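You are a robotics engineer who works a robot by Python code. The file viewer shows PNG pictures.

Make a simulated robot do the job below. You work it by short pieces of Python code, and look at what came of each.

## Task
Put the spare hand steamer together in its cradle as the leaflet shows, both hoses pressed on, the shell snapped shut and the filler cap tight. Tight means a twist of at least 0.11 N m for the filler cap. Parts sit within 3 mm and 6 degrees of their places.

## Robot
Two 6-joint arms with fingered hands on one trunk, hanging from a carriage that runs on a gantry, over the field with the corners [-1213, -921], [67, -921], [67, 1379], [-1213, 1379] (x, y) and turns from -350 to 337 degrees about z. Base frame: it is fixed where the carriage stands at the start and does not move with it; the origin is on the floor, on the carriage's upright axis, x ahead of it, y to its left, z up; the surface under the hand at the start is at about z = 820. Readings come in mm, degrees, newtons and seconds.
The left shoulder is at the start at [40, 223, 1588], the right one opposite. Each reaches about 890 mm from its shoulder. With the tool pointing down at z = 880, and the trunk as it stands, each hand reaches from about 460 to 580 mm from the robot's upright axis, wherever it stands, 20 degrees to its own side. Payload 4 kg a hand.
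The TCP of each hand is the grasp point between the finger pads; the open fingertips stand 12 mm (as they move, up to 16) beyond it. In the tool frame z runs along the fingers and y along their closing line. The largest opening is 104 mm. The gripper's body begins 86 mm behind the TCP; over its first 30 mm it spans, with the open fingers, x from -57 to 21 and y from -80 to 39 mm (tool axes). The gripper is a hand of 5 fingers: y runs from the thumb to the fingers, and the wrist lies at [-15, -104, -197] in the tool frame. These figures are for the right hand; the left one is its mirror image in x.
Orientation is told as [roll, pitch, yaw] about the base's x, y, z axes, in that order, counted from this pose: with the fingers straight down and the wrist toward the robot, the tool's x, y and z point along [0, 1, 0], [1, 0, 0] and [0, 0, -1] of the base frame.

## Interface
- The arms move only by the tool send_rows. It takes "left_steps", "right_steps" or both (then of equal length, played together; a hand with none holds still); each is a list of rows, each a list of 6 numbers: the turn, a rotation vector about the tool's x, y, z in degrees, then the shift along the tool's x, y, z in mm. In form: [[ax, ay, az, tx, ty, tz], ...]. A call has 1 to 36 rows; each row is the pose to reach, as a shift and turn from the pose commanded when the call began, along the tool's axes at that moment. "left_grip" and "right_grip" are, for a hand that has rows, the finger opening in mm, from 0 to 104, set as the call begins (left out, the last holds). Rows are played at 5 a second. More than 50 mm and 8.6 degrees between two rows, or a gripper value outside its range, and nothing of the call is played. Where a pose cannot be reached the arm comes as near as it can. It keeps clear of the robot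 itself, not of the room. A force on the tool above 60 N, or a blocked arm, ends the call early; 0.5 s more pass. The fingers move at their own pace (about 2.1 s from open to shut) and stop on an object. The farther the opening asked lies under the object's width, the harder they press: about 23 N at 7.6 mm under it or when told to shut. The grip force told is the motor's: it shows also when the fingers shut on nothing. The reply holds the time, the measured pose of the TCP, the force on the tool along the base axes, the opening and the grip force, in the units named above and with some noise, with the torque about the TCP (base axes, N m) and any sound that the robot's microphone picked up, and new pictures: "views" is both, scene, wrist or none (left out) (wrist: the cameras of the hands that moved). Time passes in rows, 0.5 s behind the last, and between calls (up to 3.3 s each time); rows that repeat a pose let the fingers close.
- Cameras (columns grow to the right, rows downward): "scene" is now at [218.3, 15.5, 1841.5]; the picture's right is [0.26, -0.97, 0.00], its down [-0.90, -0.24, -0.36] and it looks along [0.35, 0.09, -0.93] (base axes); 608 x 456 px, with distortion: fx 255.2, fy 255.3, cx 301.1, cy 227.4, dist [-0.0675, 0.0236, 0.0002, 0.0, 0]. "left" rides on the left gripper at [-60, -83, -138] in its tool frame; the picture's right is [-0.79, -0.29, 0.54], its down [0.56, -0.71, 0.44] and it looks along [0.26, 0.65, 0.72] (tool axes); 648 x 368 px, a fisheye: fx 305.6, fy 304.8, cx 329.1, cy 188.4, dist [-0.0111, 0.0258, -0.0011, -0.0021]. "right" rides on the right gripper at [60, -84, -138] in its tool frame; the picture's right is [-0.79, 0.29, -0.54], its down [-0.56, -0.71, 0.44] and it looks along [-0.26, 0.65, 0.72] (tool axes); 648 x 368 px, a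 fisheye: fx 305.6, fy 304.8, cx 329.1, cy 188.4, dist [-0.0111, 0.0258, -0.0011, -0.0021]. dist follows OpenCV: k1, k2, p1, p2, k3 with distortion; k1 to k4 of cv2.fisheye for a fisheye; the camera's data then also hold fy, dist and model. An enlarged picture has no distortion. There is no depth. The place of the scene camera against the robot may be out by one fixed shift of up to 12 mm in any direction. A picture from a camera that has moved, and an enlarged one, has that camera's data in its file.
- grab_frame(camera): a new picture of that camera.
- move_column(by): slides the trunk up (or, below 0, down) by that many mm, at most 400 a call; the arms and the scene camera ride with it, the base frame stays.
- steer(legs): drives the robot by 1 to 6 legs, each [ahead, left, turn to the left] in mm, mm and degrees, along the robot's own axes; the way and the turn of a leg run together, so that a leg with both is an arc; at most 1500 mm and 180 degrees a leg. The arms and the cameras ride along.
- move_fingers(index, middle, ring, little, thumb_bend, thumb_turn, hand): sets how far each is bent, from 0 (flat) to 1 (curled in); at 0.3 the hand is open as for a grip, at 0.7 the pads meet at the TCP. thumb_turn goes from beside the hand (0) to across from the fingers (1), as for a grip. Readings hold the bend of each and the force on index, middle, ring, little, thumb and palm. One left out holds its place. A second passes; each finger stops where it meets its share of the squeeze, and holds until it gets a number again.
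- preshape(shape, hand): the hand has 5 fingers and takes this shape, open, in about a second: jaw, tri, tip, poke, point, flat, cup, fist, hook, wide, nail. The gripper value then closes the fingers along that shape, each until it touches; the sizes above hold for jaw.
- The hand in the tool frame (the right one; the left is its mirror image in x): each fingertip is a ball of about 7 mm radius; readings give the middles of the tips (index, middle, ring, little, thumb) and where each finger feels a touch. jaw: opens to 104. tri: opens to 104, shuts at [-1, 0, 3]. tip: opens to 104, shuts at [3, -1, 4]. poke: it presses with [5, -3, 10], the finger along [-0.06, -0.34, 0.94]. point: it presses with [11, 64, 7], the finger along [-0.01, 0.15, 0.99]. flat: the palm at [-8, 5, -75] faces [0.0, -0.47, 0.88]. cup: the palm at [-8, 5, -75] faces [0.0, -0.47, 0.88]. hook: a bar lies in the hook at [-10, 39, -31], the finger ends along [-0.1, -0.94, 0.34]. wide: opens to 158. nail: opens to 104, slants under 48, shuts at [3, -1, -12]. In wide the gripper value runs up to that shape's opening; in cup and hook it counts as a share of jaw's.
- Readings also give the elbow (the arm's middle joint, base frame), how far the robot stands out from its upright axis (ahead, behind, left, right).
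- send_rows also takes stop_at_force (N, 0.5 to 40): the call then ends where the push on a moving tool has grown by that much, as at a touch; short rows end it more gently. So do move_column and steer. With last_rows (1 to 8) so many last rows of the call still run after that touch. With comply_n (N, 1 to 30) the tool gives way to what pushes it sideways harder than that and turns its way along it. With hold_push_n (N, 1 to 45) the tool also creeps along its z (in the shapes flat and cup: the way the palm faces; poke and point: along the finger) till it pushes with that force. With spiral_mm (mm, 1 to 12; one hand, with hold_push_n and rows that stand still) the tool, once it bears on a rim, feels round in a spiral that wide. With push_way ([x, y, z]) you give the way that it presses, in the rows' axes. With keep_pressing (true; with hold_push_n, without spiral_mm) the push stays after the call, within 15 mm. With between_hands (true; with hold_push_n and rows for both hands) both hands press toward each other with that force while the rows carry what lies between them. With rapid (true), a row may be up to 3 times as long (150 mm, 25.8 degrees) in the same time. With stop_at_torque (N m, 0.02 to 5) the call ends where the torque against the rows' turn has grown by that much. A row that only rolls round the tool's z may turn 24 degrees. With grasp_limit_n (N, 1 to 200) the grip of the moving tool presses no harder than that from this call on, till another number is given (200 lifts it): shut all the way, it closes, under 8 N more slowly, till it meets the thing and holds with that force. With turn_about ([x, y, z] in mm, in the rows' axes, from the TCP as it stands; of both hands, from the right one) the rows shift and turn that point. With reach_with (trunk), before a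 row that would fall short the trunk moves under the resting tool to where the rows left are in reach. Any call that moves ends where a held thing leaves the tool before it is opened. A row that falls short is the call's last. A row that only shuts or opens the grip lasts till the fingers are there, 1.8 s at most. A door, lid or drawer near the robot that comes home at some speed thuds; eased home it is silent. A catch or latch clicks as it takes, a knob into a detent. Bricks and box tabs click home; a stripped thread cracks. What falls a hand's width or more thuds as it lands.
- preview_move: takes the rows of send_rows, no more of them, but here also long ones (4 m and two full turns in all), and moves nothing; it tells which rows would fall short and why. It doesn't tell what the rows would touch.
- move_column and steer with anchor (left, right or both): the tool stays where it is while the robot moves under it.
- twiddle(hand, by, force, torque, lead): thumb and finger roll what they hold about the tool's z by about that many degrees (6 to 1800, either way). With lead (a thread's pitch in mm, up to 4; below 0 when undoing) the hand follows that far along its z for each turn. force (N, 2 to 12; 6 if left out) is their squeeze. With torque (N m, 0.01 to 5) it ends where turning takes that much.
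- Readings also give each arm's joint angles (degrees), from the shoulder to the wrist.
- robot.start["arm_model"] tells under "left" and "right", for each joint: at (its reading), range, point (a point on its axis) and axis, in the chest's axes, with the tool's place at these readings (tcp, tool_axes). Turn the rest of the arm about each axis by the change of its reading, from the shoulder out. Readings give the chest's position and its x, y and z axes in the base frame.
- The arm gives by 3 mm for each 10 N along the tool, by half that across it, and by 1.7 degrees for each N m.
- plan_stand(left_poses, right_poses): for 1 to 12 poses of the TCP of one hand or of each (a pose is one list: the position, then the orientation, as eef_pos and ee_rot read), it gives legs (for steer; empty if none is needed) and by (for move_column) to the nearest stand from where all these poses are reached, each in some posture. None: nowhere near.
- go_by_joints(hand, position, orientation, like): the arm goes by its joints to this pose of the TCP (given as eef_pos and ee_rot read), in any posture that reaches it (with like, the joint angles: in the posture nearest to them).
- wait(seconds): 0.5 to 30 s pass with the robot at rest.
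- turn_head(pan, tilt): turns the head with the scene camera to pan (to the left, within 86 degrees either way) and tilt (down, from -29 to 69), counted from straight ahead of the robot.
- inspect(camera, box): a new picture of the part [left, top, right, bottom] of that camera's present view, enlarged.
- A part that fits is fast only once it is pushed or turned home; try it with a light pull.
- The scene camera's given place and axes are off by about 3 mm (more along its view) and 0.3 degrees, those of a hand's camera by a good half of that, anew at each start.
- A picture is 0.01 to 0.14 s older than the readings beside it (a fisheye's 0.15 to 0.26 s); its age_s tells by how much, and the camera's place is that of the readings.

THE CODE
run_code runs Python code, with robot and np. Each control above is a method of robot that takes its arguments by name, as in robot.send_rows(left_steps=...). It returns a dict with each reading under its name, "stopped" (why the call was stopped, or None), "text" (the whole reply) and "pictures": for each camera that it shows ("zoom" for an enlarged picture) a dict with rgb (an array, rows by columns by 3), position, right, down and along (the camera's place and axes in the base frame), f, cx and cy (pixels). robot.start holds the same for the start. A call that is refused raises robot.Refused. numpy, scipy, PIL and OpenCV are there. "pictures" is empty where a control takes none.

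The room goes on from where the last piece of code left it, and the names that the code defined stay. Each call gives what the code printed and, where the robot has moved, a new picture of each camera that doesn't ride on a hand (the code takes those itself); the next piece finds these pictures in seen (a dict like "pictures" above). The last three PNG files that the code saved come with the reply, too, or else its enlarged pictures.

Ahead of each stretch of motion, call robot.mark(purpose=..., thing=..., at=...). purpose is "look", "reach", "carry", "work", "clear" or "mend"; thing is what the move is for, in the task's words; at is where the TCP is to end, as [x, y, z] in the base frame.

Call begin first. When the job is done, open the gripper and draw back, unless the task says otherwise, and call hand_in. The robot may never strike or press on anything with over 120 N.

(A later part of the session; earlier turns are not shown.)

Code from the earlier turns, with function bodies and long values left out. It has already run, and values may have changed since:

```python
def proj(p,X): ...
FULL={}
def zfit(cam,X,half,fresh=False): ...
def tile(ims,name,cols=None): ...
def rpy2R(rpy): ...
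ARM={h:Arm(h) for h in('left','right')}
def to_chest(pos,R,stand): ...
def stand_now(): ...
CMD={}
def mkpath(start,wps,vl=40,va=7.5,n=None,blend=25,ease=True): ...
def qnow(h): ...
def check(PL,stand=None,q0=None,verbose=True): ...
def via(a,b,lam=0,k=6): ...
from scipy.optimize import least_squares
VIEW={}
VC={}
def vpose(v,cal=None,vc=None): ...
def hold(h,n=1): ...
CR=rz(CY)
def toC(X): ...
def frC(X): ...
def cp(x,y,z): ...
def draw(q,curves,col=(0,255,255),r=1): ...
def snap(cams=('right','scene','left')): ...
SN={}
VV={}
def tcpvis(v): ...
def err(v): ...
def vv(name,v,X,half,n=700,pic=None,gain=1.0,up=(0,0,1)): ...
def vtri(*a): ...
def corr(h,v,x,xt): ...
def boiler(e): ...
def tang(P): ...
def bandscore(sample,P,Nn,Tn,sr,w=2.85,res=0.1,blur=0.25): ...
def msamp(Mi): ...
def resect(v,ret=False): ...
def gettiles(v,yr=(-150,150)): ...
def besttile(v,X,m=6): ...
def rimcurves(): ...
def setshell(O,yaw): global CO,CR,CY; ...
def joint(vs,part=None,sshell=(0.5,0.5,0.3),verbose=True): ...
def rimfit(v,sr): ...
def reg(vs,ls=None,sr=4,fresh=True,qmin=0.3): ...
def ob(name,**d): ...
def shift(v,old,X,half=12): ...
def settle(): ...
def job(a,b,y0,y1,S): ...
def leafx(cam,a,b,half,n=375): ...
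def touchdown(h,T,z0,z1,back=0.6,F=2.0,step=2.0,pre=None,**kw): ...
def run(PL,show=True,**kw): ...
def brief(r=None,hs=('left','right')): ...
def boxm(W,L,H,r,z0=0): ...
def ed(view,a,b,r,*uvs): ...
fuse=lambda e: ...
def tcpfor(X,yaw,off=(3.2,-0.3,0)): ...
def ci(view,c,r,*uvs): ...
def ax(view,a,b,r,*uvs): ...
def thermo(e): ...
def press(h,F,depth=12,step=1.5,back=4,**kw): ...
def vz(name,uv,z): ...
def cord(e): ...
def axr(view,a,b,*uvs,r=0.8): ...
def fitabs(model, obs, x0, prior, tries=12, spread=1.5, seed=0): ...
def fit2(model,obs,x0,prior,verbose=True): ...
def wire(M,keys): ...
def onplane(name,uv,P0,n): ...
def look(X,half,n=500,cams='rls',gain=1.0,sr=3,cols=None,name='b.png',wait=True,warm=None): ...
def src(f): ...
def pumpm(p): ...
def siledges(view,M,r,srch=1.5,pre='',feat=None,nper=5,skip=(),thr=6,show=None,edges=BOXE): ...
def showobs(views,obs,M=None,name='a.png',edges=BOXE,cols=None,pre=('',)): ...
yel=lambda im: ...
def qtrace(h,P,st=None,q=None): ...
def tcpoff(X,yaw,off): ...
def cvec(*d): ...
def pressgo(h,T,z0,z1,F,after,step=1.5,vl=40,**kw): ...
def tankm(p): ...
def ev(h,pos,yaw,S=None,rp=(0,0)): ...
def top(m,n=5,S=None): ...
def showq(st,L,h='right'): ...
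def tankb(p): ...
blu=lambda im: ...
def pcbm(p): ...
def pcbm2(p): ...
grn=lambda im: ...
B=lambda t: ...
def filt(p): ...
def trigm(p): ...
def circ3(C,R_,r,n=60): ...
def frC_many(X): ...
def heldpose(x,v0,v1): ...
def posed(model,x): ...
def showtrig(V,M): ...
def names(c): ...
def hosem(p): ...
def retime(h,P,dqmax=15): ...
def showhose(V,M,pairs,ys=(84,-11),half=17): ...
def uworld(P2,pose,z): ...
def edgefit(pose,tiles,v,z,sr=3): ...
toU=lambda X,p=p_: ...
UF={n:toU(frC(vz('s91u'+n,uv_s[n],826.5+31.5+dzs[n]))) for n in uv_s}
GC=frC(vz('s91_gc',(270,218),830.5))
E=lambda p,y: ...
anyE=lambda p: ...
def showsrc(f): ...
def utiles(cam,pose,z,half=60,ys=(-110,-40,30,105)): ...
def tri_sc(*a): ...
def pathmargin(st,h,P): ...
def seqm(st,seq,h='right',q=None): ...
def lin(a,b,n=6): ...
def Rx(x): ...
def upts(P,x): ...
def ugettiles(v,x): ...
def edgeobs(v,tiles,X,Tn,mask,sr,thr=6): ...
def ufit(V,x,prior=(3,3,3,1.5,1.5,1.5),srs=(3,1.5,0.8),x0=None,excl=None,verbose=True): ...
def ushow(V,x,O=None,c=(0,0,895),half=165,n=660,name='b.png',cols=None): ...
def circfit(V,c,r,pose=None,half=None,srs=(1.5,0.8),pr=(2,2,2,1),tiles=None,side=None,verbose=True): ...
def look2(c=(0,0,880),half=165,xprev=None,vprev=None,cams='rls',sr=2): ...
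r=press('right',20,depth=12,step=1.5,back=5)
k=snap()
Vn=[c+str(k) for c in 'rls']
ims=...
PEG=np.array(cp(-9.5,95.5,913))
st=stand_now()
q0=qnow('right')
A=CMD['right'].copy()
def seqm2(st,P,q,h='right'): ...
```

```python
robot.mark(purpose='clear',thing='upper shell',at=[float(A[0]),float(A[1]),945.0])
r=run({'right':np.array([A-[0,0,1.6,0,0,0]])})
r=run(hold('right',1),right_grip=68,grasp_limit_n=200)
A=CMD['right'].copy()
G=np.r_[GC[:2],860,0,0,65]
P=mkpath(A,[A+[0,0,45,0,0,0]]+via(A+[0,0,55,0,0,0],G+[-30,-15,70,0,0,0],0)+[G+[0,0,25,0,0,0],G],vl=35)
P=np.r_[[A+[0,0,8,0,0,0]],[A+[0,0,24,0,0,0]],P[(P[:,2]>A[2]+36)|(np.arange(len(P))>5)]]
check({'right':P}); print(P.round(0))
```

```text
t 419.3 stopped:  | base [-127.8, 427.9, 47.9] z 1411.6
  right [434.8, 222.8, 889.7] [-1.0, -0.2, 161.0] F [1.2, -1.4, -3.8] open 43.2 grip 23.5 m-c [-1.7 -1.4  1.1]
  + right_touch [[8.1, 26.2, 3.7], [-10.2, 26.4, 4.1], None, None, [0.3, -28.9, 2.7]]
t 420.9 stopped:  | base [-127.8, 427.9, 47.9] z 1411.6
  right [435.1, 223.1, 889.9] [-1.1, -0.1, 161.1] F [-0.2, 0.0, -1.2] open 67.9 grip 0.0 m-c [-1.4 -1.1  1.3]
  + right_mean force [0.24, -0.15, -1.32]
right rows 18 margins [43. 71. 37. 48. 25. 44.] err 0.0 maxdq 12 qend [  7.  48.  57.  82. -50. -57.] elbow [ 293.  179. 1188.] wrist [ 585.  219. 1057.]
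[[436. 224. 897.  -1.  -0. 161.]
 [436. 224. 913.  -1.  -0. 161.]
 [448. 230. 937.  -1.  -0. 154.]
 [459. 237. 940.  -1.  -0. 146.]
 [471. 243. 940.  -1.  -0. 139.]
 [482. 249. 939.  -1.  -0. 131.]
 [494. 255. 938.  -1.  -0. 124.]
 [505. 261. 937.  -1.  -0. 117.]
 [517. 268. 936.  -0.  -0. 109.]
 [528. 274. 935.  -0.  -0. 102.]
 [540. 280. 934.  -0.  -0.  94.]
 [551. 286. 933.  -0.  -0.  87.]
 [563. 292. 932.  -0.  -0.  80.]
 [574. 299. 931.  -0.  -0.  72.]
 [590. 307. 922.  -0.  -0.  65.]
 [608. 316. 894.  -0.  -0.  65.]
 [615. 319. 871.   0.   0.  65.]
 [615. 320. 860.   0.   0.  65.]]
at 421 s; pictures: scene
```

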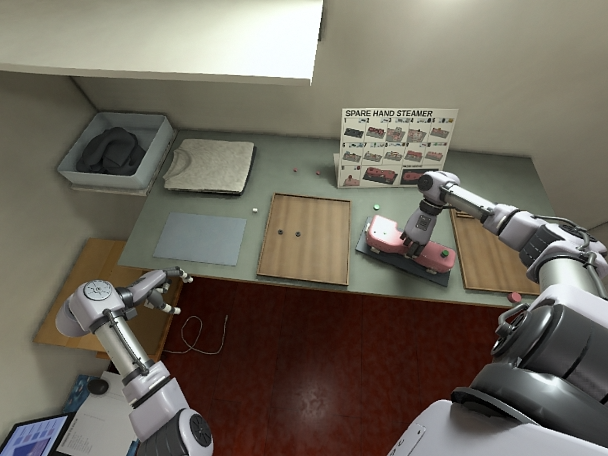

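```python
P=np.r_[P[:2],[A+[2,1,40,0,0,-1]],P[2:]]
robot.mark(purpose='reach',thing='green cap',at=[float(GC[0]),float(GC[1]),832.0])
r=run({'right':P}); settle(); k=snap(); v='r%d'%k; print(tcpvis(v)[0],err(v))
tile([vv(c+str(k)+'v',c+str(k),GC-[0,0,4],h,n=660) for c,h in[('r',22),('s',60),('l',60)]],'b.png')
```

```text
t 425.1 stopped:  | base [-127.9, 427.9, 47.9] z 1411.6
  right [615.5, 320.5, 863.4] [0.3, -0.4, 65.2] F [0.1, 0.0, 0.0] open 67.8 grip 0.1 m-c [0.3 0.8 3.4]
snap 102
[614.33 321.21 864.27] [-0.84  1.49  4.27]
at 426 s; pictures: scene, b.png
```

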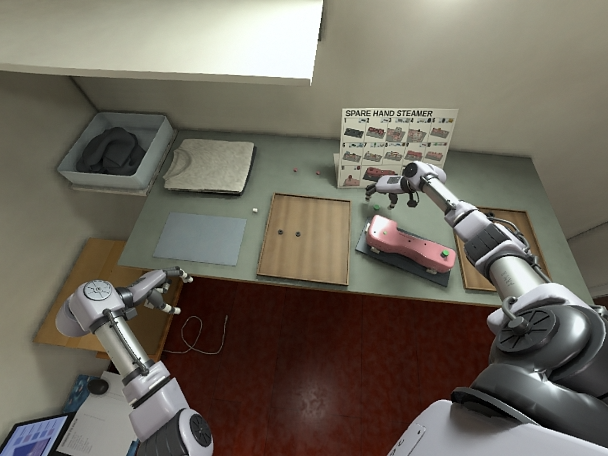

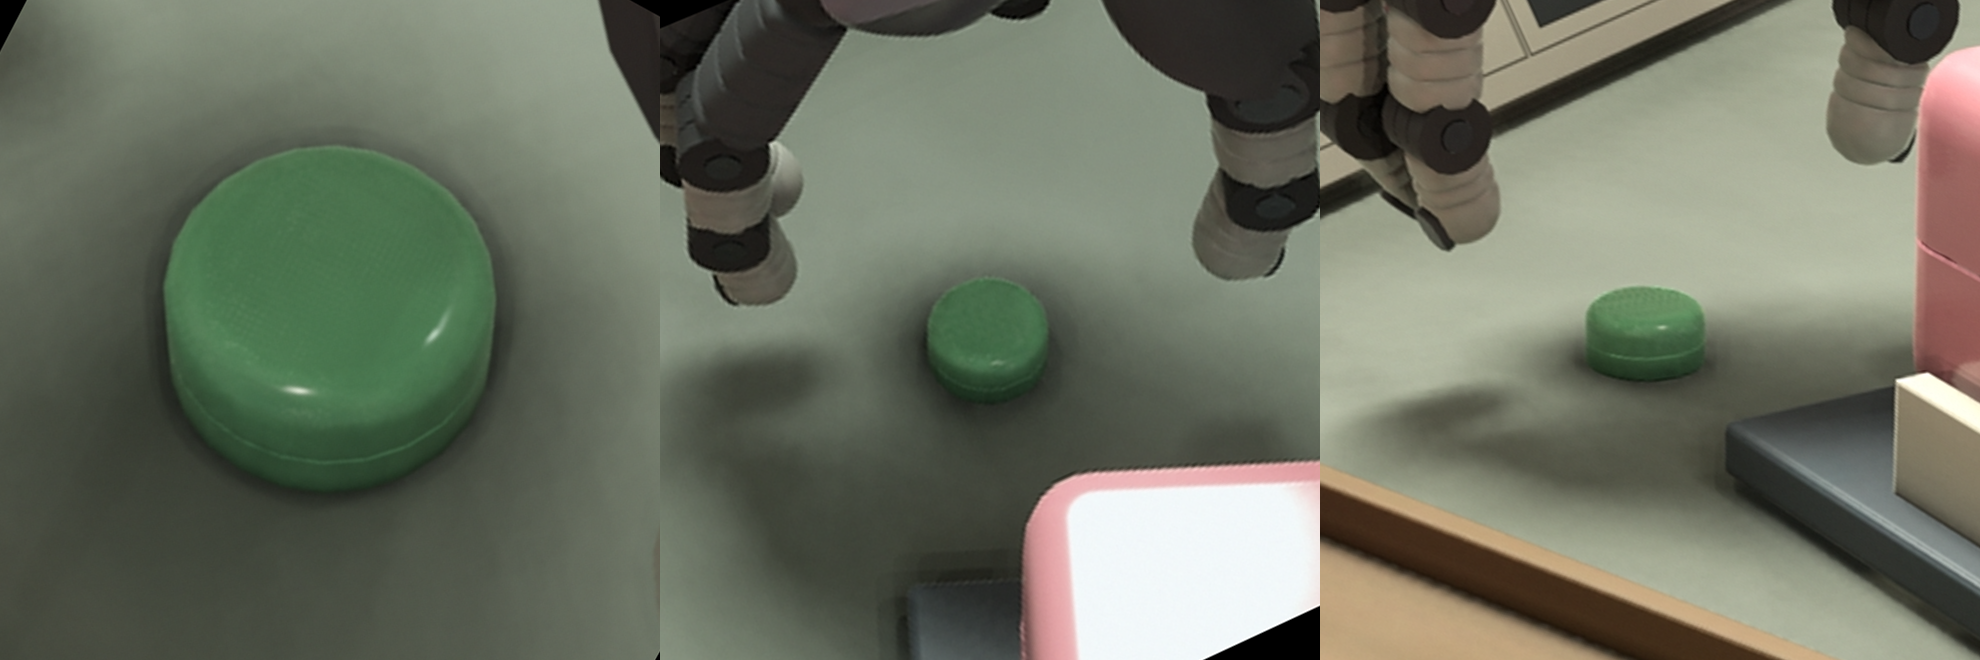

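```python
y,TL=circfit(['r102'],toC([GC[0]-0.5,GC[1]+0.3,822]),10.8,pr=(3,3,0.3,0.5),side=1,srs=(2,1,0.6))
X=frC(y[:3]); print('cap in r102',X,'tcp',tcpvis('r102')[0])
for c,b in(('s','s98'),('l','l98')): VC[c+'102']=VC[b].copy()
ims=[]
for nm,c,r_ in[('h1',UF['h1']+[0,0,870],3),('h2',UF['h2']+[0,0,870],3)]:
    yy,TL=circfit(['s102','l102'],c,r_,pr=(2,2,1,0.1))
for nm,h in[('h1',10),('h2',10),('peg',10),('stem',10),('big',22)]:
    for v in('s102','l102'):
        X_=frC(UF[nm]+[0,0,870]); ims.append(draw(vv(v+nm,v,X_,h,n=390),[X_[None]],r=2))
tile(ims[0::2]+ims[1::2],'b.png',cols=5)
```

```text
[133.03 147.36 822.01  10.91] ['r102 16/18']
cap in r102 [616.46 320.48 822.01] tcp [614.33 321.21 864.27]
[  6.53 -41.21 900.48   3.04] ['s102 36/36', 'l102 32/36']
[-20.96 127.79 900.89   3.02] ['s102 36/36', 'l102 31/36']
at 426 s; pictures: b.png
```

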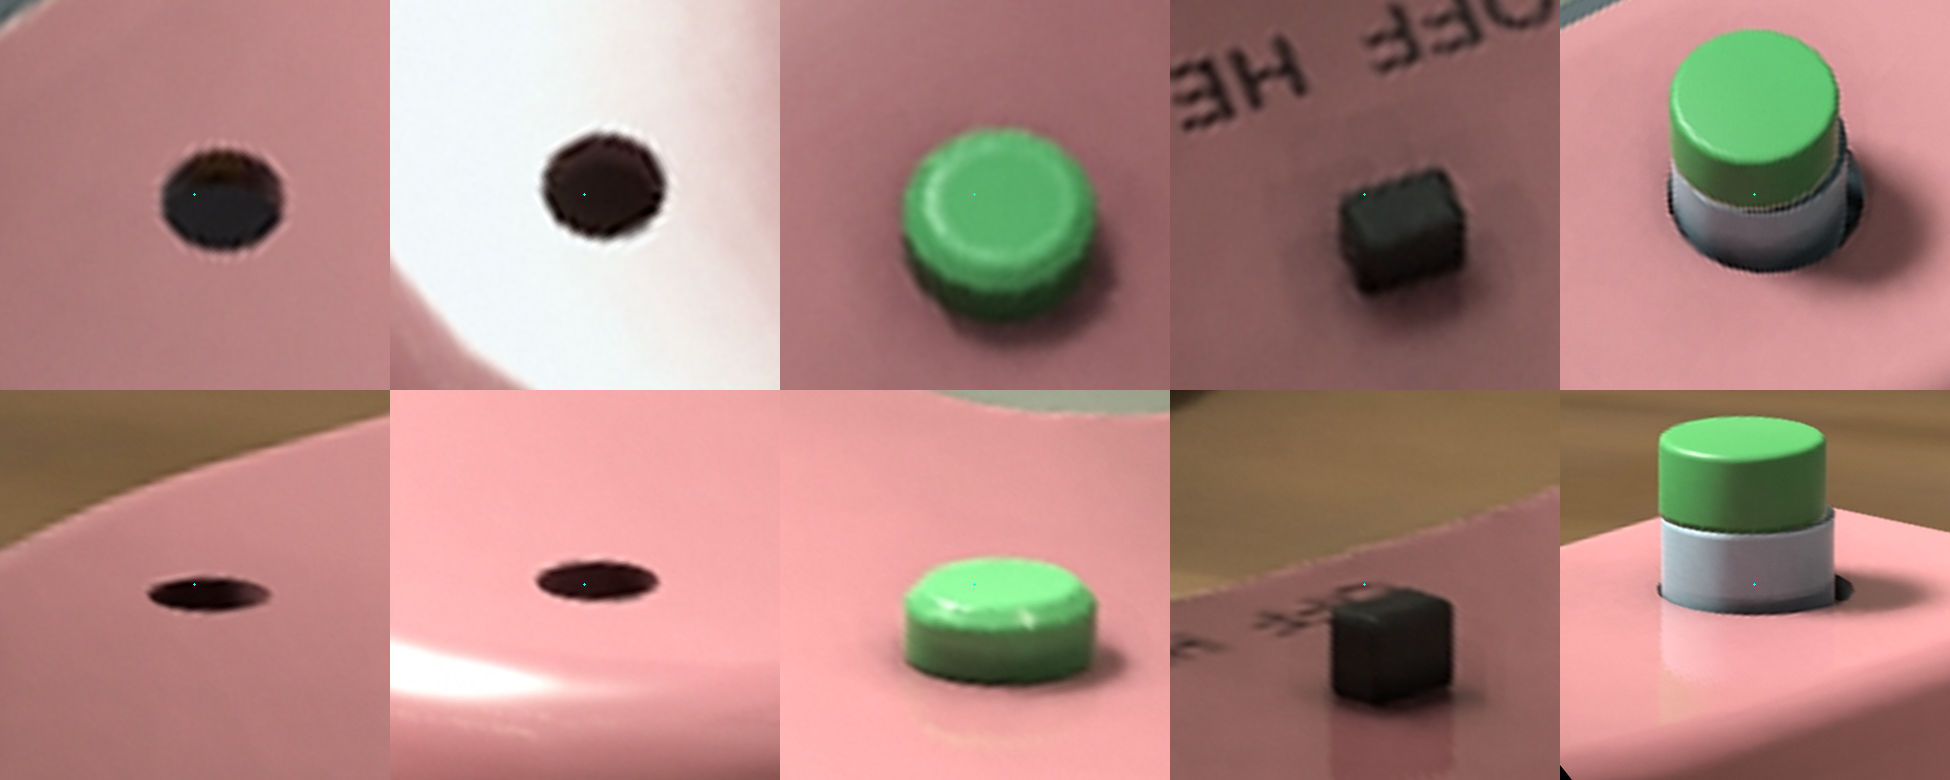

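```python
PEGC=vtri(('s102peg',(218,200)),('l102peg',(220,193))); print(PEGC)
G=CMD['right'].copy(); G[:2]+=[1.6,-0.5]
r=touchdown('right',G,836,824,back=0.7,F=1.5,step=1.5,right_grip=34)
r=run(hold('right',1),right_grip=8,grasp_limit_n=10)
print([l for l in r['text'].split('\n') if l.startswith('right_f')])
settle(); k=snap(); v='r%d'%k; print(tcpvis(v)[0],err(v))
tile([vv(c+str(k)+'v',c+str(k),GC-[0,0,4],h,n=660) for c,h in[('r',25),('s',40),('l',40)]],'b.png')
```

```text
(array([-10.11,  94.36, 904.71]), array([0.04, 0.04]))
t 428.7 stopped:  | base [-127.8, 427.9, 47.9] z 1411.6
  right [616.6, 319.7, 832.7] [0.3, -0.3, 65.2] F [0.1, 0.0, 0.2] open 34.0 grip 0.1 m-c [0. 0. 0.]
  + right_touch [None, None, None, None, [3.0, -27.7, 12.5]]
  + a touch in row 11; it went on from row 13 
t 430.0 stopped:  | base [-127.8, 427.9, 47.9] z 1411.6
  right [616.8, 319.8, 833.0] [0.3, -0.3, 65.2] F [0.1, -0.2, 0.2] open 16.7 grip 7.0 m-c [0.2 0.1 0.3]
  + right_mean force [-0.01, -0.19, 0.12]
  + right_touch [[4.2, 12.4, 3.6], [-6.6, 10.3, 3.4], None, None, [1.2, -8.7, 3.0]]
['right_finger forces: [4.7, 4.3, 0.1, 0.0, 8.5, 0.0]', 'right_fingertips: [[7.4, 16.2, 4.0], [-10.3, 14.0, 4.2], [-26.1, -7.0, -59.9], [-42.6, -9.7, -65.9], [-0.1, -14.3, 2.4]]']
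snap 103
[616.24 321.43 833.58] [-0.36  1.73  0.88]
at 431 s; pictures: scene, b.png
```

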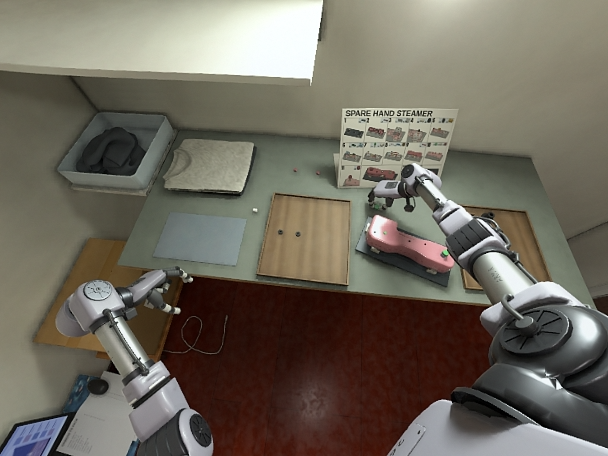

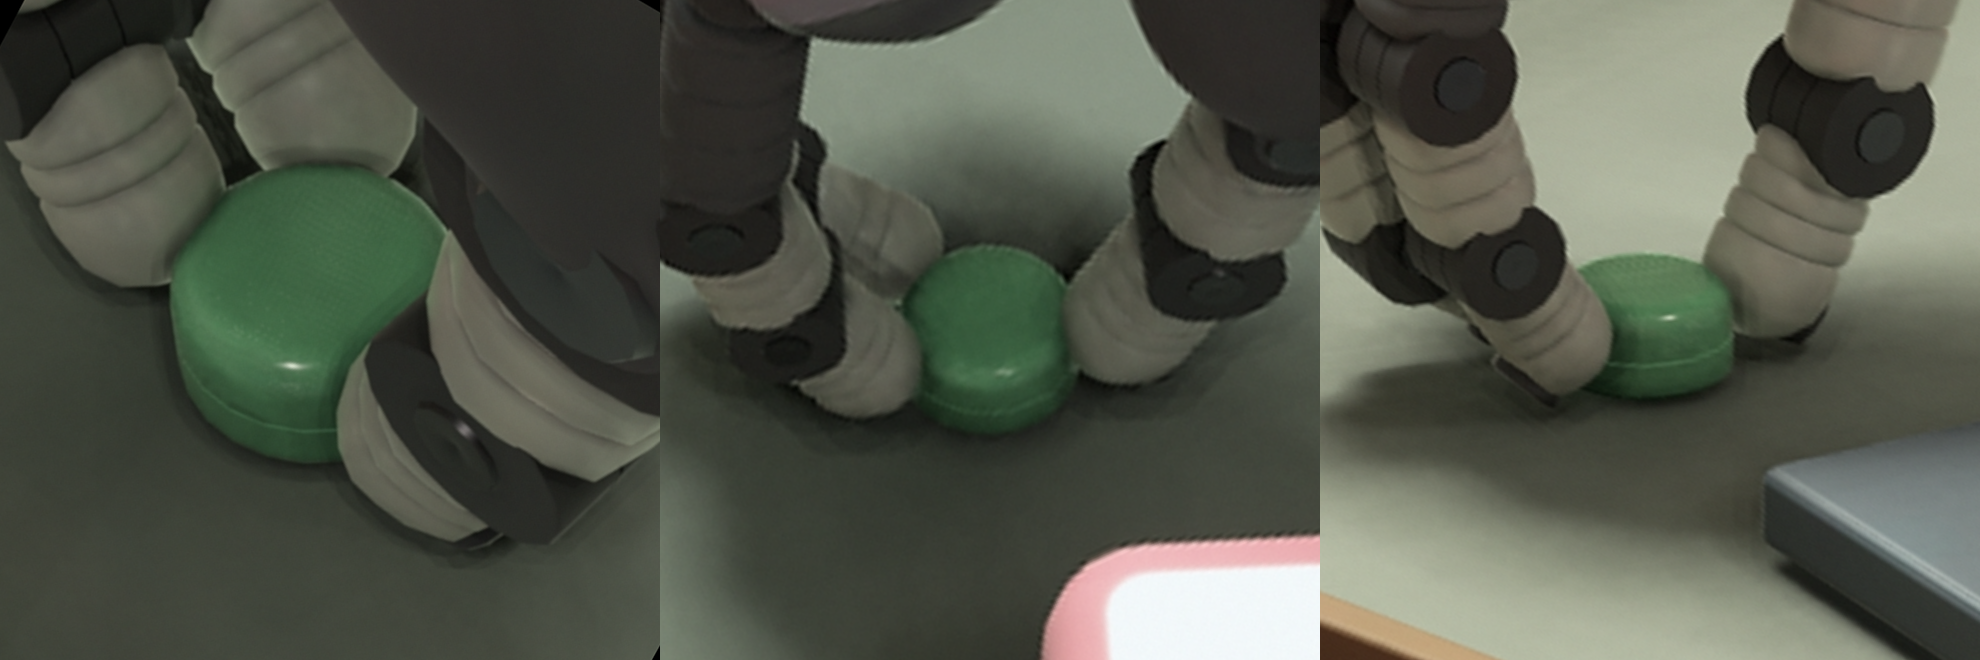

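```python
PEGC=np.array([-10.11,94.36,904.71])
y,TL=circfit(['r103'],toC([616.7,321.6,821.2]),10.9,pr=(3,3,0.3,0.1),side=1,srs=(2,1,0.6))
XG=np.r_[y[:3],0,0,0]; p,R=tcpvis('r103'); print('in tool',R.T@(frC(y[:3])-p))
Bh=corr('right','r103',XG,np.r_[PEGC[:2],909,0,0,38]); print(Bh)
A=CMD['right'].copy()
P=mkpath(A,[A+[0,0,50,0,0,0],np.r_[A[:2]*0.72+Bh[:2]*0.28,936,0,0,A[5]*0.55+Bh[5]*0.45],Bh+[0,0,14,0,0,0],Bh],vl=30)
check({'right':P}); print(P.round(0))
robot.mark(purpose='carry',thing='green cap',at=[float(Bh[0]),float(Bh[1]),913.5])
r=run({'right':P}); settle(); k=snap(); V=[c+str(k) for c in 'rsl']; print(tcpvis(V[0])[0],err(V[0]))
for c,b in(('s','s98'),('l','l98')): VC[c+str(k)]=VC[b].copy()
tile([vv(v+'v',v,frC(PEGC+[0,0,3]),25,n=660) for v in V],'b.png')
```

```text
[132.98 148.73 821.21  10.91] ['r103 13/16']
in tool [-0.47  0.53 12.37]
[463.97 314.06 920.49   0.3   -0.3  103.2 ]
right rows 10 margins [34. 69. 29. 45. 28. 93.] err 0.0 maxdq 9 qend [-30.  74.  93. 115. -44. -79.] elbow [ 294.   71. 1314.] wrist [ 504.  215. 1117.]
[[617. 320. 842.   0.  -0.  65.]
 [616. 320. 862.   0.  -0.  65.]
 [610. 319. 890.   0.  -0.  68.]
 [593. 319. 913.   0.  -0.  75.]
 [572. 318. 932.   0.  -0.  82.]
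 [544. 317. 936.   0.  -0.  88.]
 [515. 316. 935.   0.  -0.  93.]
 [487. 315. 935.   0.  -0.  99.]
 [468. 314. 929.   0.  -0. 102.]
 [464. 314. 920.   0.  -0. 103.]]
t 433.0 stopped:  | base [-127.8, 427.9, 47.9] z 1411.6
  right [462.5, 313.3, 919.9] [0.1, -0.3, 103.0] F [0.1, 0.4, 0.1] open 17.2 grip 6.9 m-c [-1.5 -0.8 -0.6]
  + right_touch [[3.4, 11.3, 3.5], [-6.5, 9.6, 3.1], None, None, [0.8, -10.2, 3.0]]
snap 104
[463.05 314.26 921.57] [-0.92  0.2   1.07]
at 434 s; pictures: scene, b.png
```

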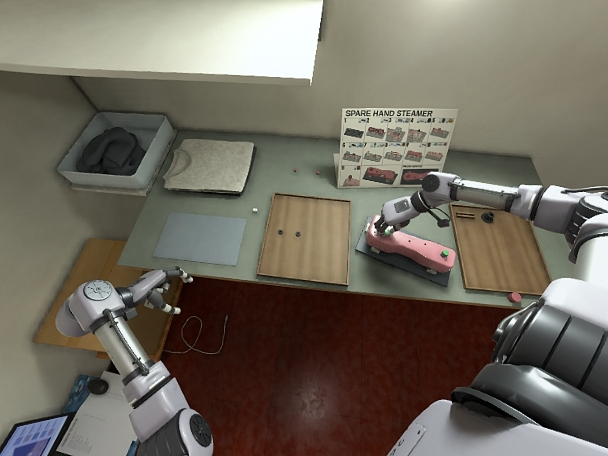

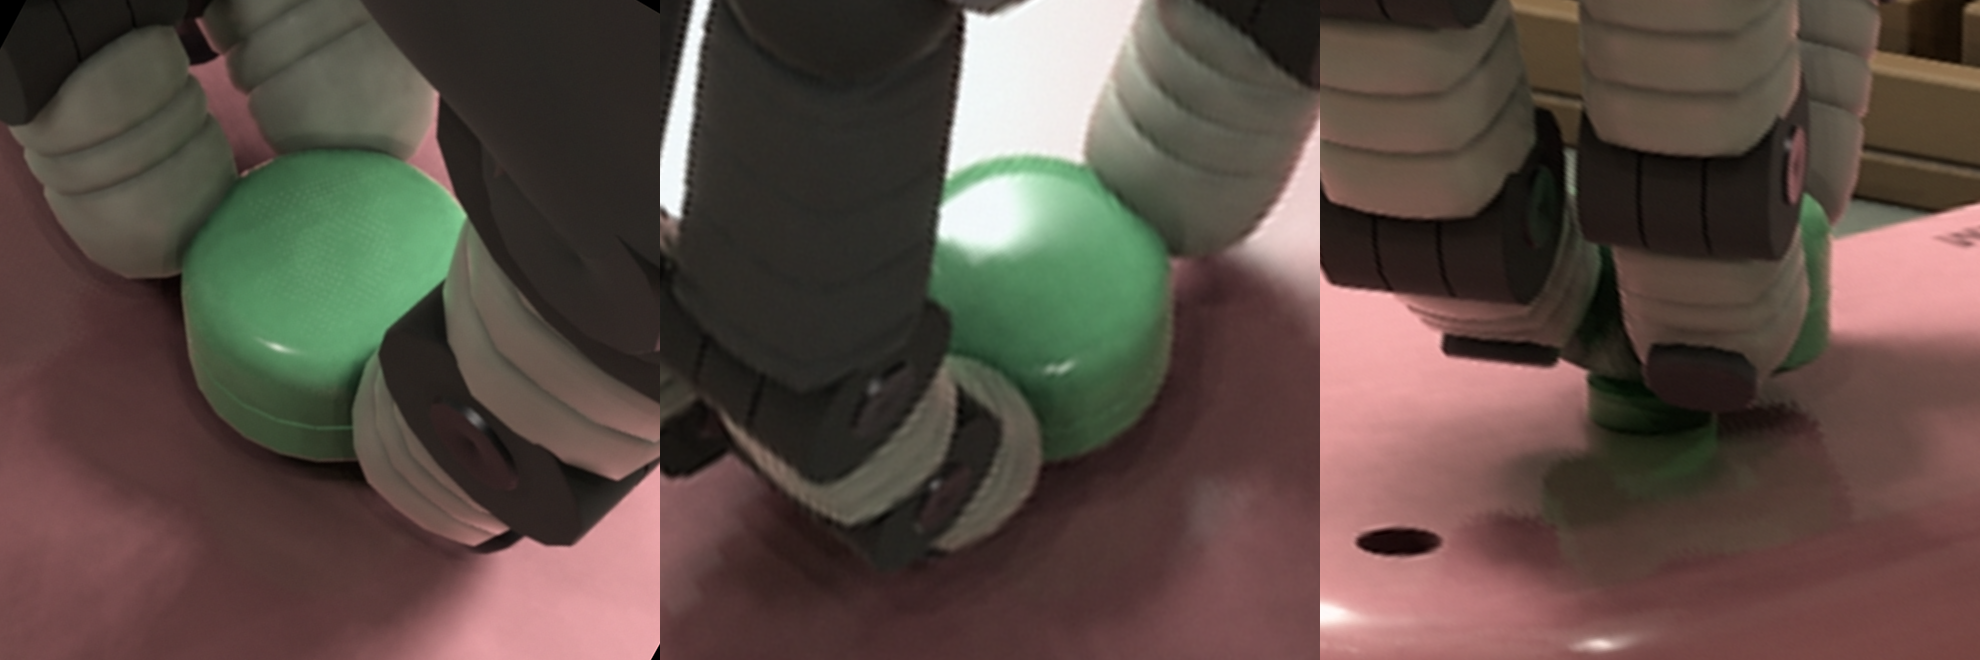

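```python
H1=np.array([6.53,-41.21,900.55]); H2=np.array([-20.96,127.79,900.85]); FEAT={'h1':(H1,3.02),'h2':(H2,3.02)}
TH=np.linspace(0,2*np.pi,36,endpoint=False); UU=np.c_[np.cos(TH),np.sin(TH),0*TH]; TT=np.c_[-np.sin(TH),np.cos(TH),0*TH]
def reg2(v,names=('h1','h2'),pr=None,srs=(2.5,1.2,0.7)):
    cam=VIEW[v][0]; p=FULL[cam]; H,W=p['rgb'].shape[:2]; TL={}
    for nm in names:
        X=frC(FEAT[nm][0]); u,w=proj(p,X)[0]; D=np.linalg.norm(X-p['position'])
        if 0<u<W and 0<w<H: TL[nm]=[zfit(cam,X,max(FEAT[nm][1]+9,(38 if cam=='scene' else 30)*D/p['f']))]
    w0=VC[v].copy(); pr=np.array([1.5,1.5,1.5,.15,.15,.15] if pr is None else pr); good=[]
    for sr in srs:
        O=[]
        for nm in TL:
            c,r_=FEAT[nm]; X=frC_many(c+r_*UU); I,Y,C=edgeobs(v,TL[nm],X,TT@CR.T,np.ones(36,bool),sr,thr=12)
            if len(I)>=14: O.append((nm,X[I],(TT@CR.T)[I],(Y-C)@vpose(v)[1]))
        if not O: print(v,'no features'); return TL
        def f(w,raw=False):
            P,R=vpose(v,vc=w); out=[]
            for nm,X,Tn,d in O:
                n=np.cross(d@R.T,Tn); n/=np.linalg.norm(n,axis=1)[:,None]; out.append(((X-P)*n).sum(1))
            if raw: return out
            q=np.concatenate(out)/(0.2*max(sr,1)); return np.r_[q/(1+q**2)**0.42*0.5,(w-w0)/pr]
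        VC[v]=least_squares(f,VC[v]).x
    print(v,VC[v].round(2),['%s %d/%d'%(o[0],(np.abs(r_)<.3).sum(),len(r_)) for o,r_ in zip(O,f(VC[v],True))]); return TL
VC[V[0]][:3]=SN[k]['meas']['right'][0]+[0,0,0.3]-tcpvis(V[0])[0]
ims=[]
for v in V:
    TL=reg2(v)
    for nm in TL: ims.append(draw(vv(v+nm,v,frC(FEAT[nm][0]),10,n=330,pic=TL[nm][0]),[frC_many(FEAT[nm][0]+3*UU[::2])]))
tile(ims,'b.png'); print(heldpose(XG,'r103',V[0]).round(2),PEGC)
```

```text
r104 [ 0.03 -0.82 -1.01  0.01 -0.01 -0.  ] ['h2 16/23']
s104 [ 0.48  0.12  0.08 -0.01 -0.01  0.03] ['h1 36/36', 'h2 36/36']
l104 [-0.43  2.96 -0.81 -0.03  0.11 -0.05] ['h1 36/36', 'h2 36/36']
[ -9.8   92.02 908.2   -0.01  -0.19  37.76] [-10.11  94.36 904.71]
at 434 s; pictures: b.png
```

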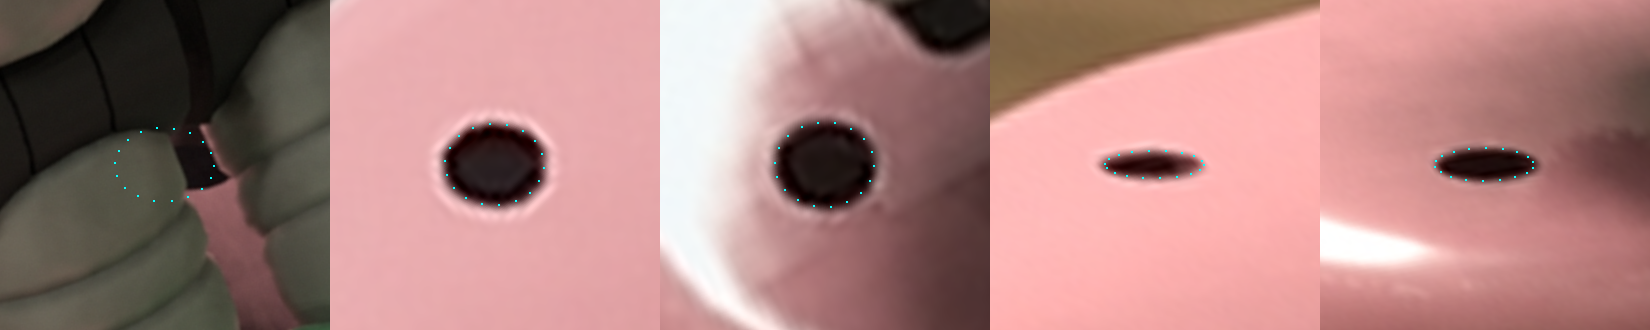

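```python
def cyl(c,r_,hs): return [frC_many(np.asarray(c)+[0,0,h]+r_*UU) for h in hs]
c0=np.array([-9.9,92.6,908.2])
ims=[]
for v in V:
    q=vv(v+'v',v,frC(PEGC+[0,0,5]),18,n=660); im=draw(q,cyl(c0,10.9,[0,4,9])); ims.append(im)
tile(ims,'b.png')
y,TL=circfit(V[1:],c0,10.9,pr=(2,2,1,0.05),side=1,srs=(1.5,1,0.6))
```

```text
[-10.17  92.46 908.42  10.9 ] ['s104 7/10', 'l104 4/8']
at 434 s; pictures: b.png
```

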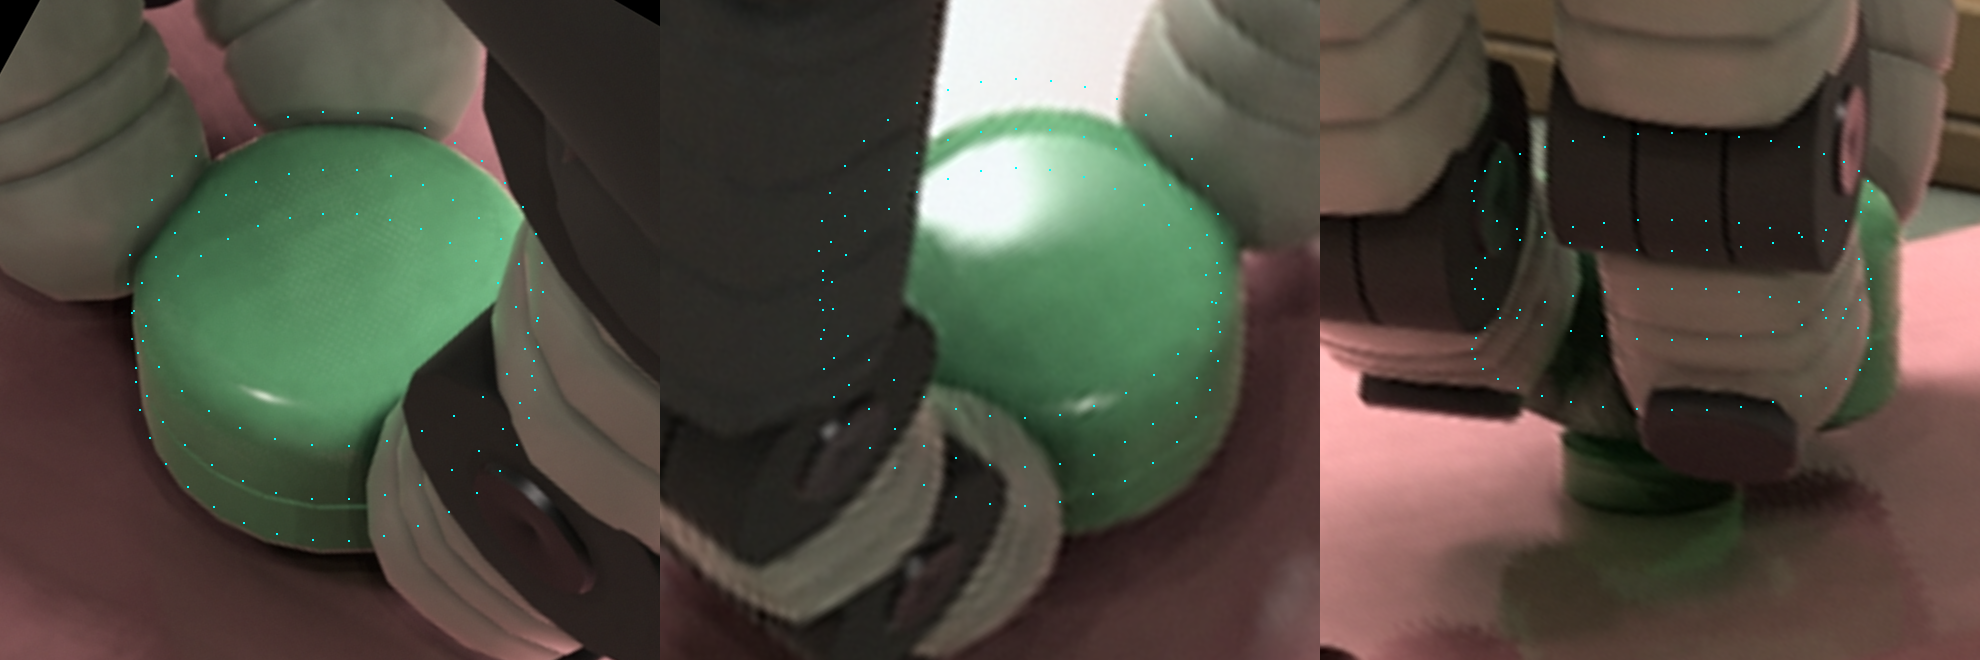

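```python
def shiftfit(c0,*a):
    A=[];b=[]
    for nm,du,dv in a:
        q=VV[nm][1]; D=np.linalg.norm(frC(c0)-q['position']); s=D/q['f']
        if du is not None: A.append(q['right']@CR); b.append(du*s)
        if dv is not None: A.append(q['down']@CR); b.append(dv*s)
    d=np.linalg.lstsq(np.array(A),np.array(b),rcond=None)[0]; print('res',(np.array(A)@d-b).round(2)); return np.asarray(c0)+d
c1=shiftfit(c0,('s104v',22,29),('l104v',27,24)); print(c1)
y,TL=circfit(V[1:],c1,10.9,pr=(.5,.5,.5,0.05),side=1,srs=(0.8,0.6)); c1=y[:3]
tile([draw(VV[v+'v'][1],cyl(c1,10.9,[0,4,9])+(cyl(PEGC,4.95,[-4]) if v[0]=='l' else [])) for v in V],'b.png')
```

```text
res [-0.03 -0.03  0.04  0.02]
[-11.14  91.66 906.92]
[-11.08  91.85 906.77  10.9 ] ['s104 11/12', 'l104 9/15']
at 434 s; pictures: b.png
```

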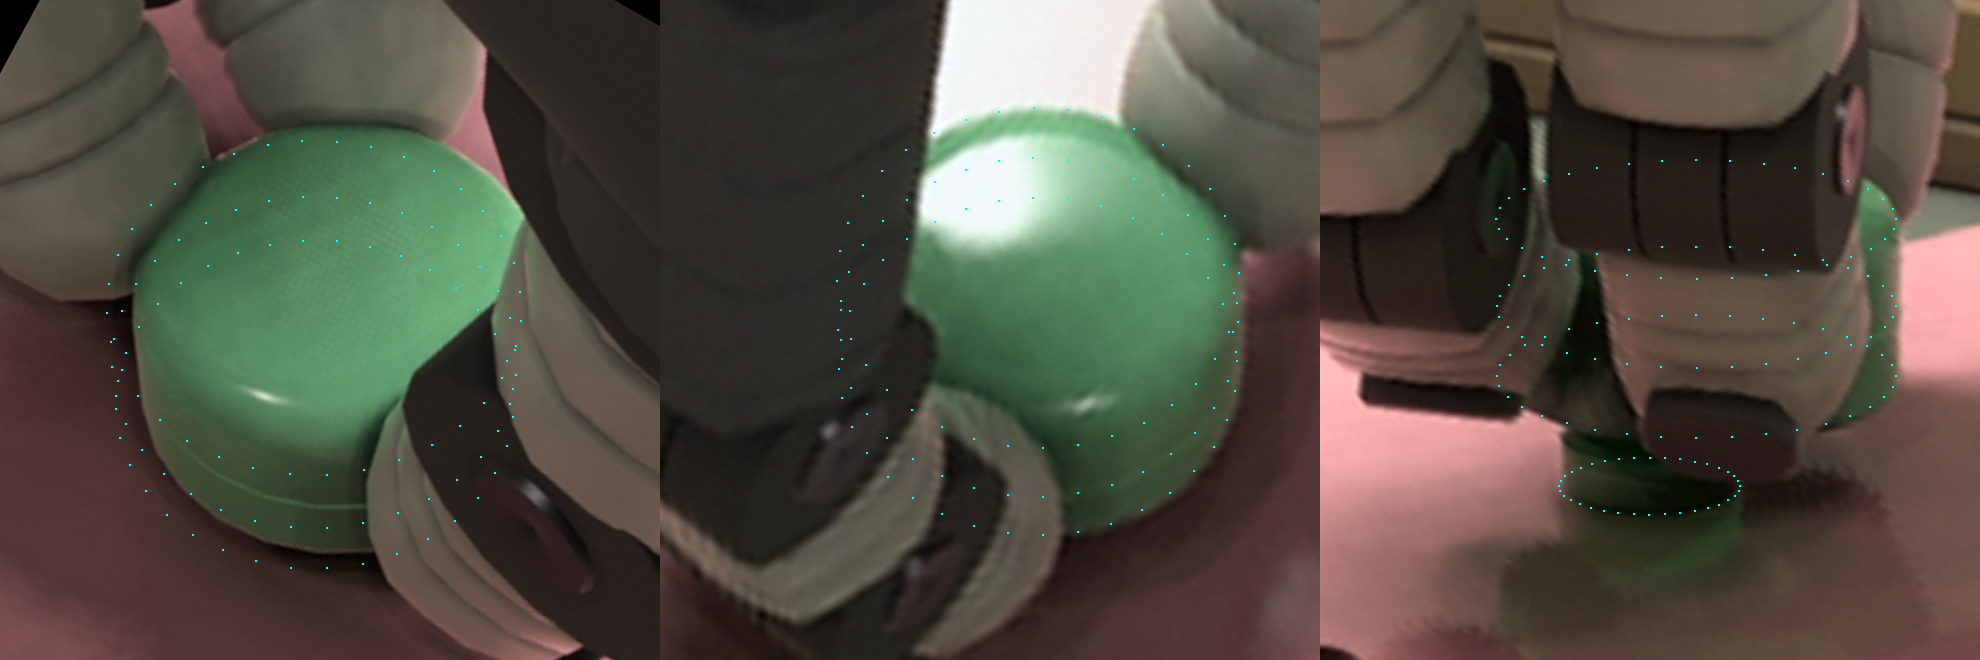

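```python
T=CMD['right'].copy(); T[:3]+=cvec(1.0,2.6,0)
r=run({'right':np.array([T])}); settle()
def look3(cams='sl',names=('h1','h2'),prev=None):
    k=snap(); V=[c+str(k) for c in cams]
    for v in V:
        if v[0]!='r':
            pv=[w for w in VC if w[0]==v[0] and w!=v and np.abs(VC[w]).max()>0]; VC[v]=VC[pv[-1]].copy()
        else: VC[v][:3]=SN[k]['meas']['right'][0]+[0,0,-0.5]-tcpvis(v)[0]
        reg2(v,names)
    return V
V=look3(); c2=np.r_[PEGC[:2],906.85]
y,TL=circfit(V,c2,10.9,pr=(.7,.7,.7,0.05),side=1,srs=(1,0.6))
tile([draw(vv(v+'v',v,frC(PEGC+[0,0,5]),18,n=660),cyl(c2,10.9,[0,4,9])+(cyl(PEGC,4.95,[-4]) if v[0]=='l' else [])) for v in V],'b.png')
```

```text
t 434.0 stopped:  | base [-127.8, 427.9, 47.9] z 1411.6
  right [465.2, 315.9, 921.2] [0.1, -0.3, 103.0] F [1.0, 0.4, -0.2] open 16.3 grip 6.8 m-c [-0.6 -0.3  0.7]
  + right_touch [[4.2, 10.8, 4.6], [-7.3, 8.7, 2.6], None, None, [1.2, -9.0, 3.4]]
snap 105
s105 [ 0.44  0.19  0.2  -0.02 -0.01  0.04] ['h1 36/36', 'h2 36/36']
l105 [-0.32  3.66 -0.6  -0.03  0.09 -0.09] ['h1 36/36', 'h2 36/36']
[-10.1   94.49 906.82  10.9 ] ['s105 11/16', 'l105 11/12']
at 435 s; pictures: scene, b.png
```

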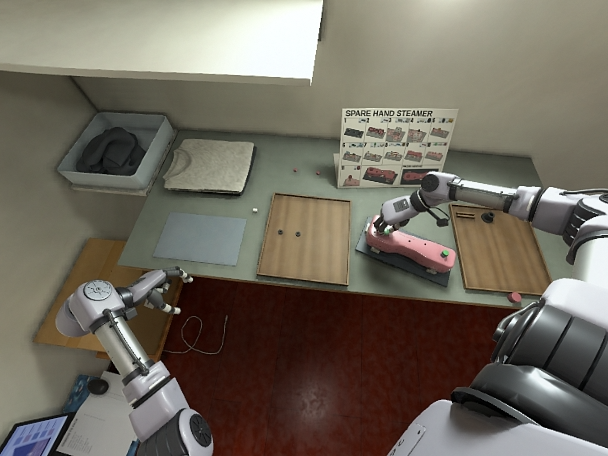

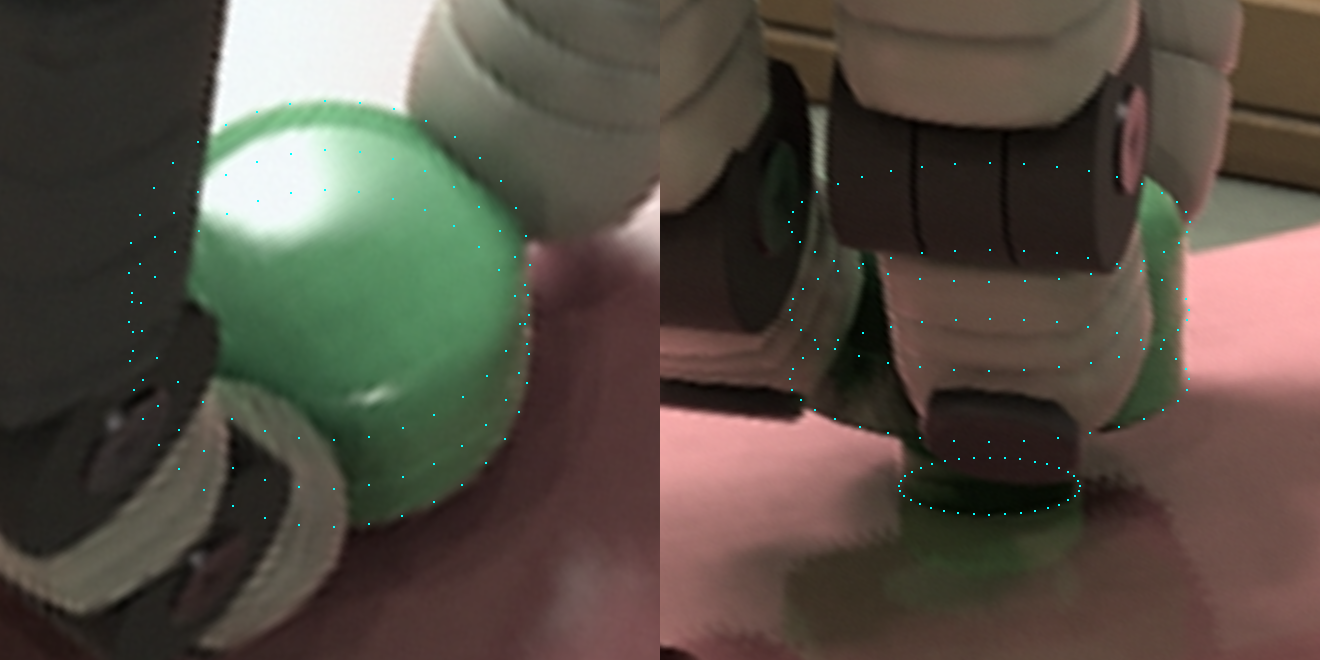

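```python
T=CMD['right'].copy(); robot.mark(purpose='work',thing='green cap',at=[float(T[0]),float(T[1]),914.0])
r=run({'right':lin(T,T-[0,0,10,0,0,0],9)},stop_at_force=5); settle(); brief(hs=['right'])
V=look3(); c2=np.r_[PEGC[:2],900.8]
y,TL=circfit(V,c2,10.9,pr=(.7,.7,1.5,0.05),side=1,srs=(1.5,1,0.6))
tile([draw(vv(v+'v',v,frC(PEGC+[0,0,2]),18,n=660),cyl(c2,10.9,[0,4,9])) for v in V],'b.png')
```

```text
t 436.4 stopped: stopped in row 7 (right hand): the force on the tool changed by as much as was asked; the commanded pose now l | base [-127.8, 427.9, 47.9] z 1411.5
  right [464.7, 316.9, 914.6] [0.1, -0.3, 103.0] F [-0.5, -0.7, -0.6] open 16.9 grip 7.9 m-c [0. 0. 0.]
  + right_touch [[3.5, 11.2, 3.3], [-6.8, 9.1, 3.4], None, None, [-0.4, -9.0, 3.2]]
t 437.0 stopped:  | base [-127.8, 427.9, 47.9] z 1411.6
  right [464.7, 316.9, 914.6] [0.1, -0.3, 103.0] F [-0.2, -1.1, 0.0] open 16.9 grip 8.2 m-c [0. 0. 0.]
  + right_mean force [0.24, -0.35, -0.14]
  + right_touch [[4.1, 11.1, 2.7], [-7.6, 10.0, 3.2], None, None, [0.1, -9.6, 3.4]]
snap 106
s106 [ 0.72 -0.1  -0.16 -0.   -0.03  0.  ] ['h1 36/36', 'h2 35/36']
l106 [-0.3   4.01 -0.57 -0.03  0.08 -0.11] ['h1 36/36', 'h2 36/36']
[ -9.79  94.75 900.69  10.9 ] ['s106 9/11', 'l106 15/16']
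at 437 s; pictures: scene, b.png
```

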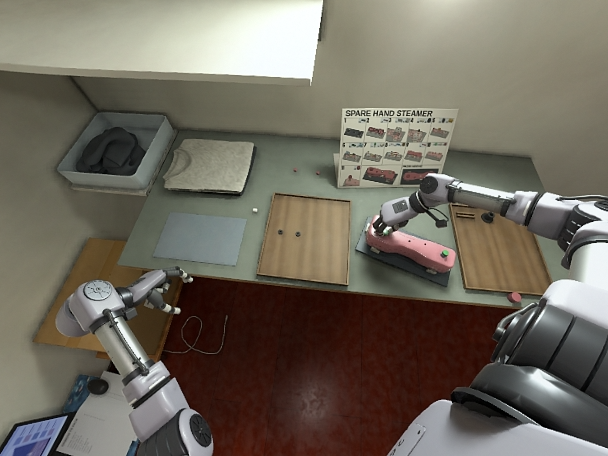

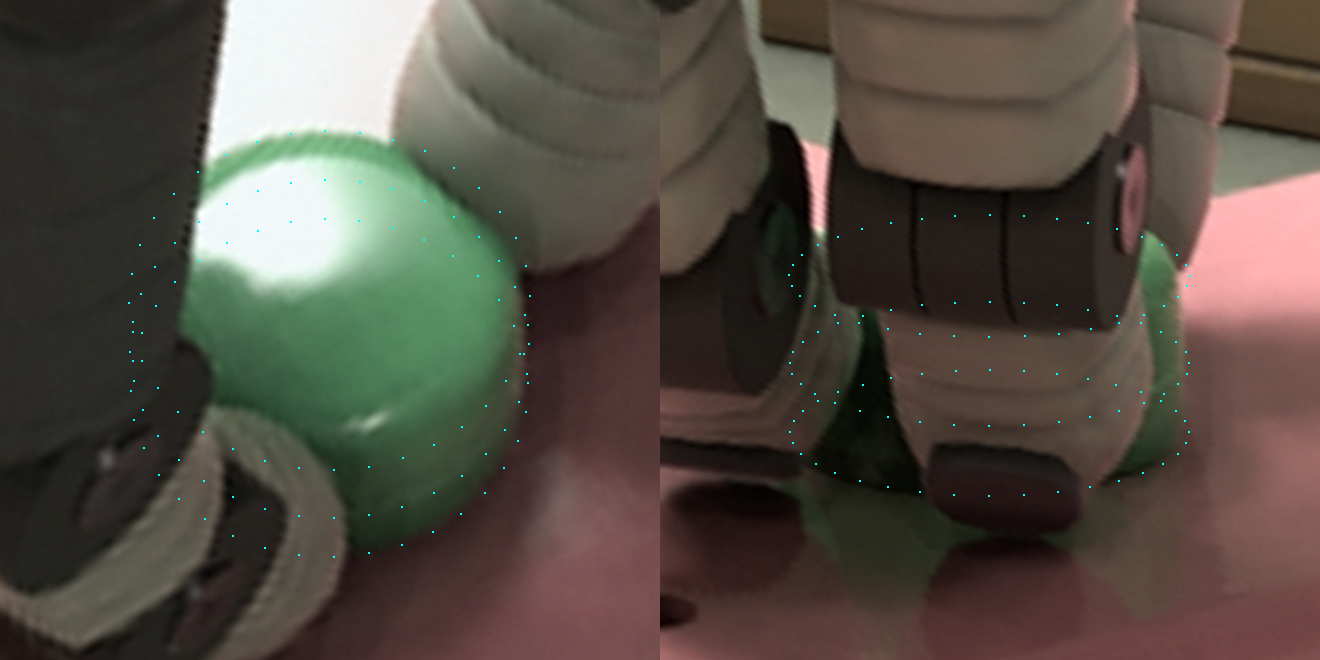

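```python
T=CMD['right'].copy()
robot.mark(purpose='work',thing='green cap',at=[float(T[0]),float(T[1]),924.0])
r=run(hold('right',1),right_grip=26,show=False)
r=run({'right':lin(T,T+[0,0,14,0,0,0],2)},show=False)
r=run(hold('right',1),right_grip=0,grasp_limit_n=12)
r=press('right',18,depth=15,step=1.5,back=12); print([l for l in r['text'].split('\n') if 'heard' in l or 'touch in' in l or 'stopped' in l])
settle(); V=look3()
y,TL=circfit(V,c2,10.9,pr=(.7,.7,1.5,0.05),side=1,srs=(1.5,1,0.6))
tile([draw(vv(v+'v',v,frC(PEGC+[0,0,5]),25,n=660),cyl(c2,10.9,[0])) for v in V],'b.png')
```

```text
t 440.8 stopped:  | base [-127.8, 427.9, 47.9] z 1411.6
  right [465.0, 316.6, 927.4] [0.1, -0.3, 103.0] F [0.3, -0.3, -0.7] open 0.0 grip 12.0 m-c [ 0.3 -0.3 -1.2]
  + right_mean force [0.06, -0.05, 0.05]
t 443.4 stopped:  | base [-127.8, 427.9, 47.9] z 1411.5
  right [463.3, 316.0, 936.1] [0.1, -0.3, 103.5] F [-0.1, 0.4, 0.5] open 0.0 grip 12.1 m-c [0. 0. 0.]
  + a touch in row 7; it went on from row 11 
  + heard snap
['a touch in row 7; it went on from row 11', 'heard: snap']
snap 107
s107 [ 0.54  0.07  0.04 -0.02 -0.01  0.04] ['h1 36/36', 'h2 36/36']
l107 [-0.32  3.99 -0.6  -0.04  0.08 -0.1 ] ['h1 36/36', 'h2 36/36']
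[-10.17  94.46 900.69  10.9 ] ['s107 19/19', 'l107 19/20']
at 444 s; pictures: scene, b.png
```

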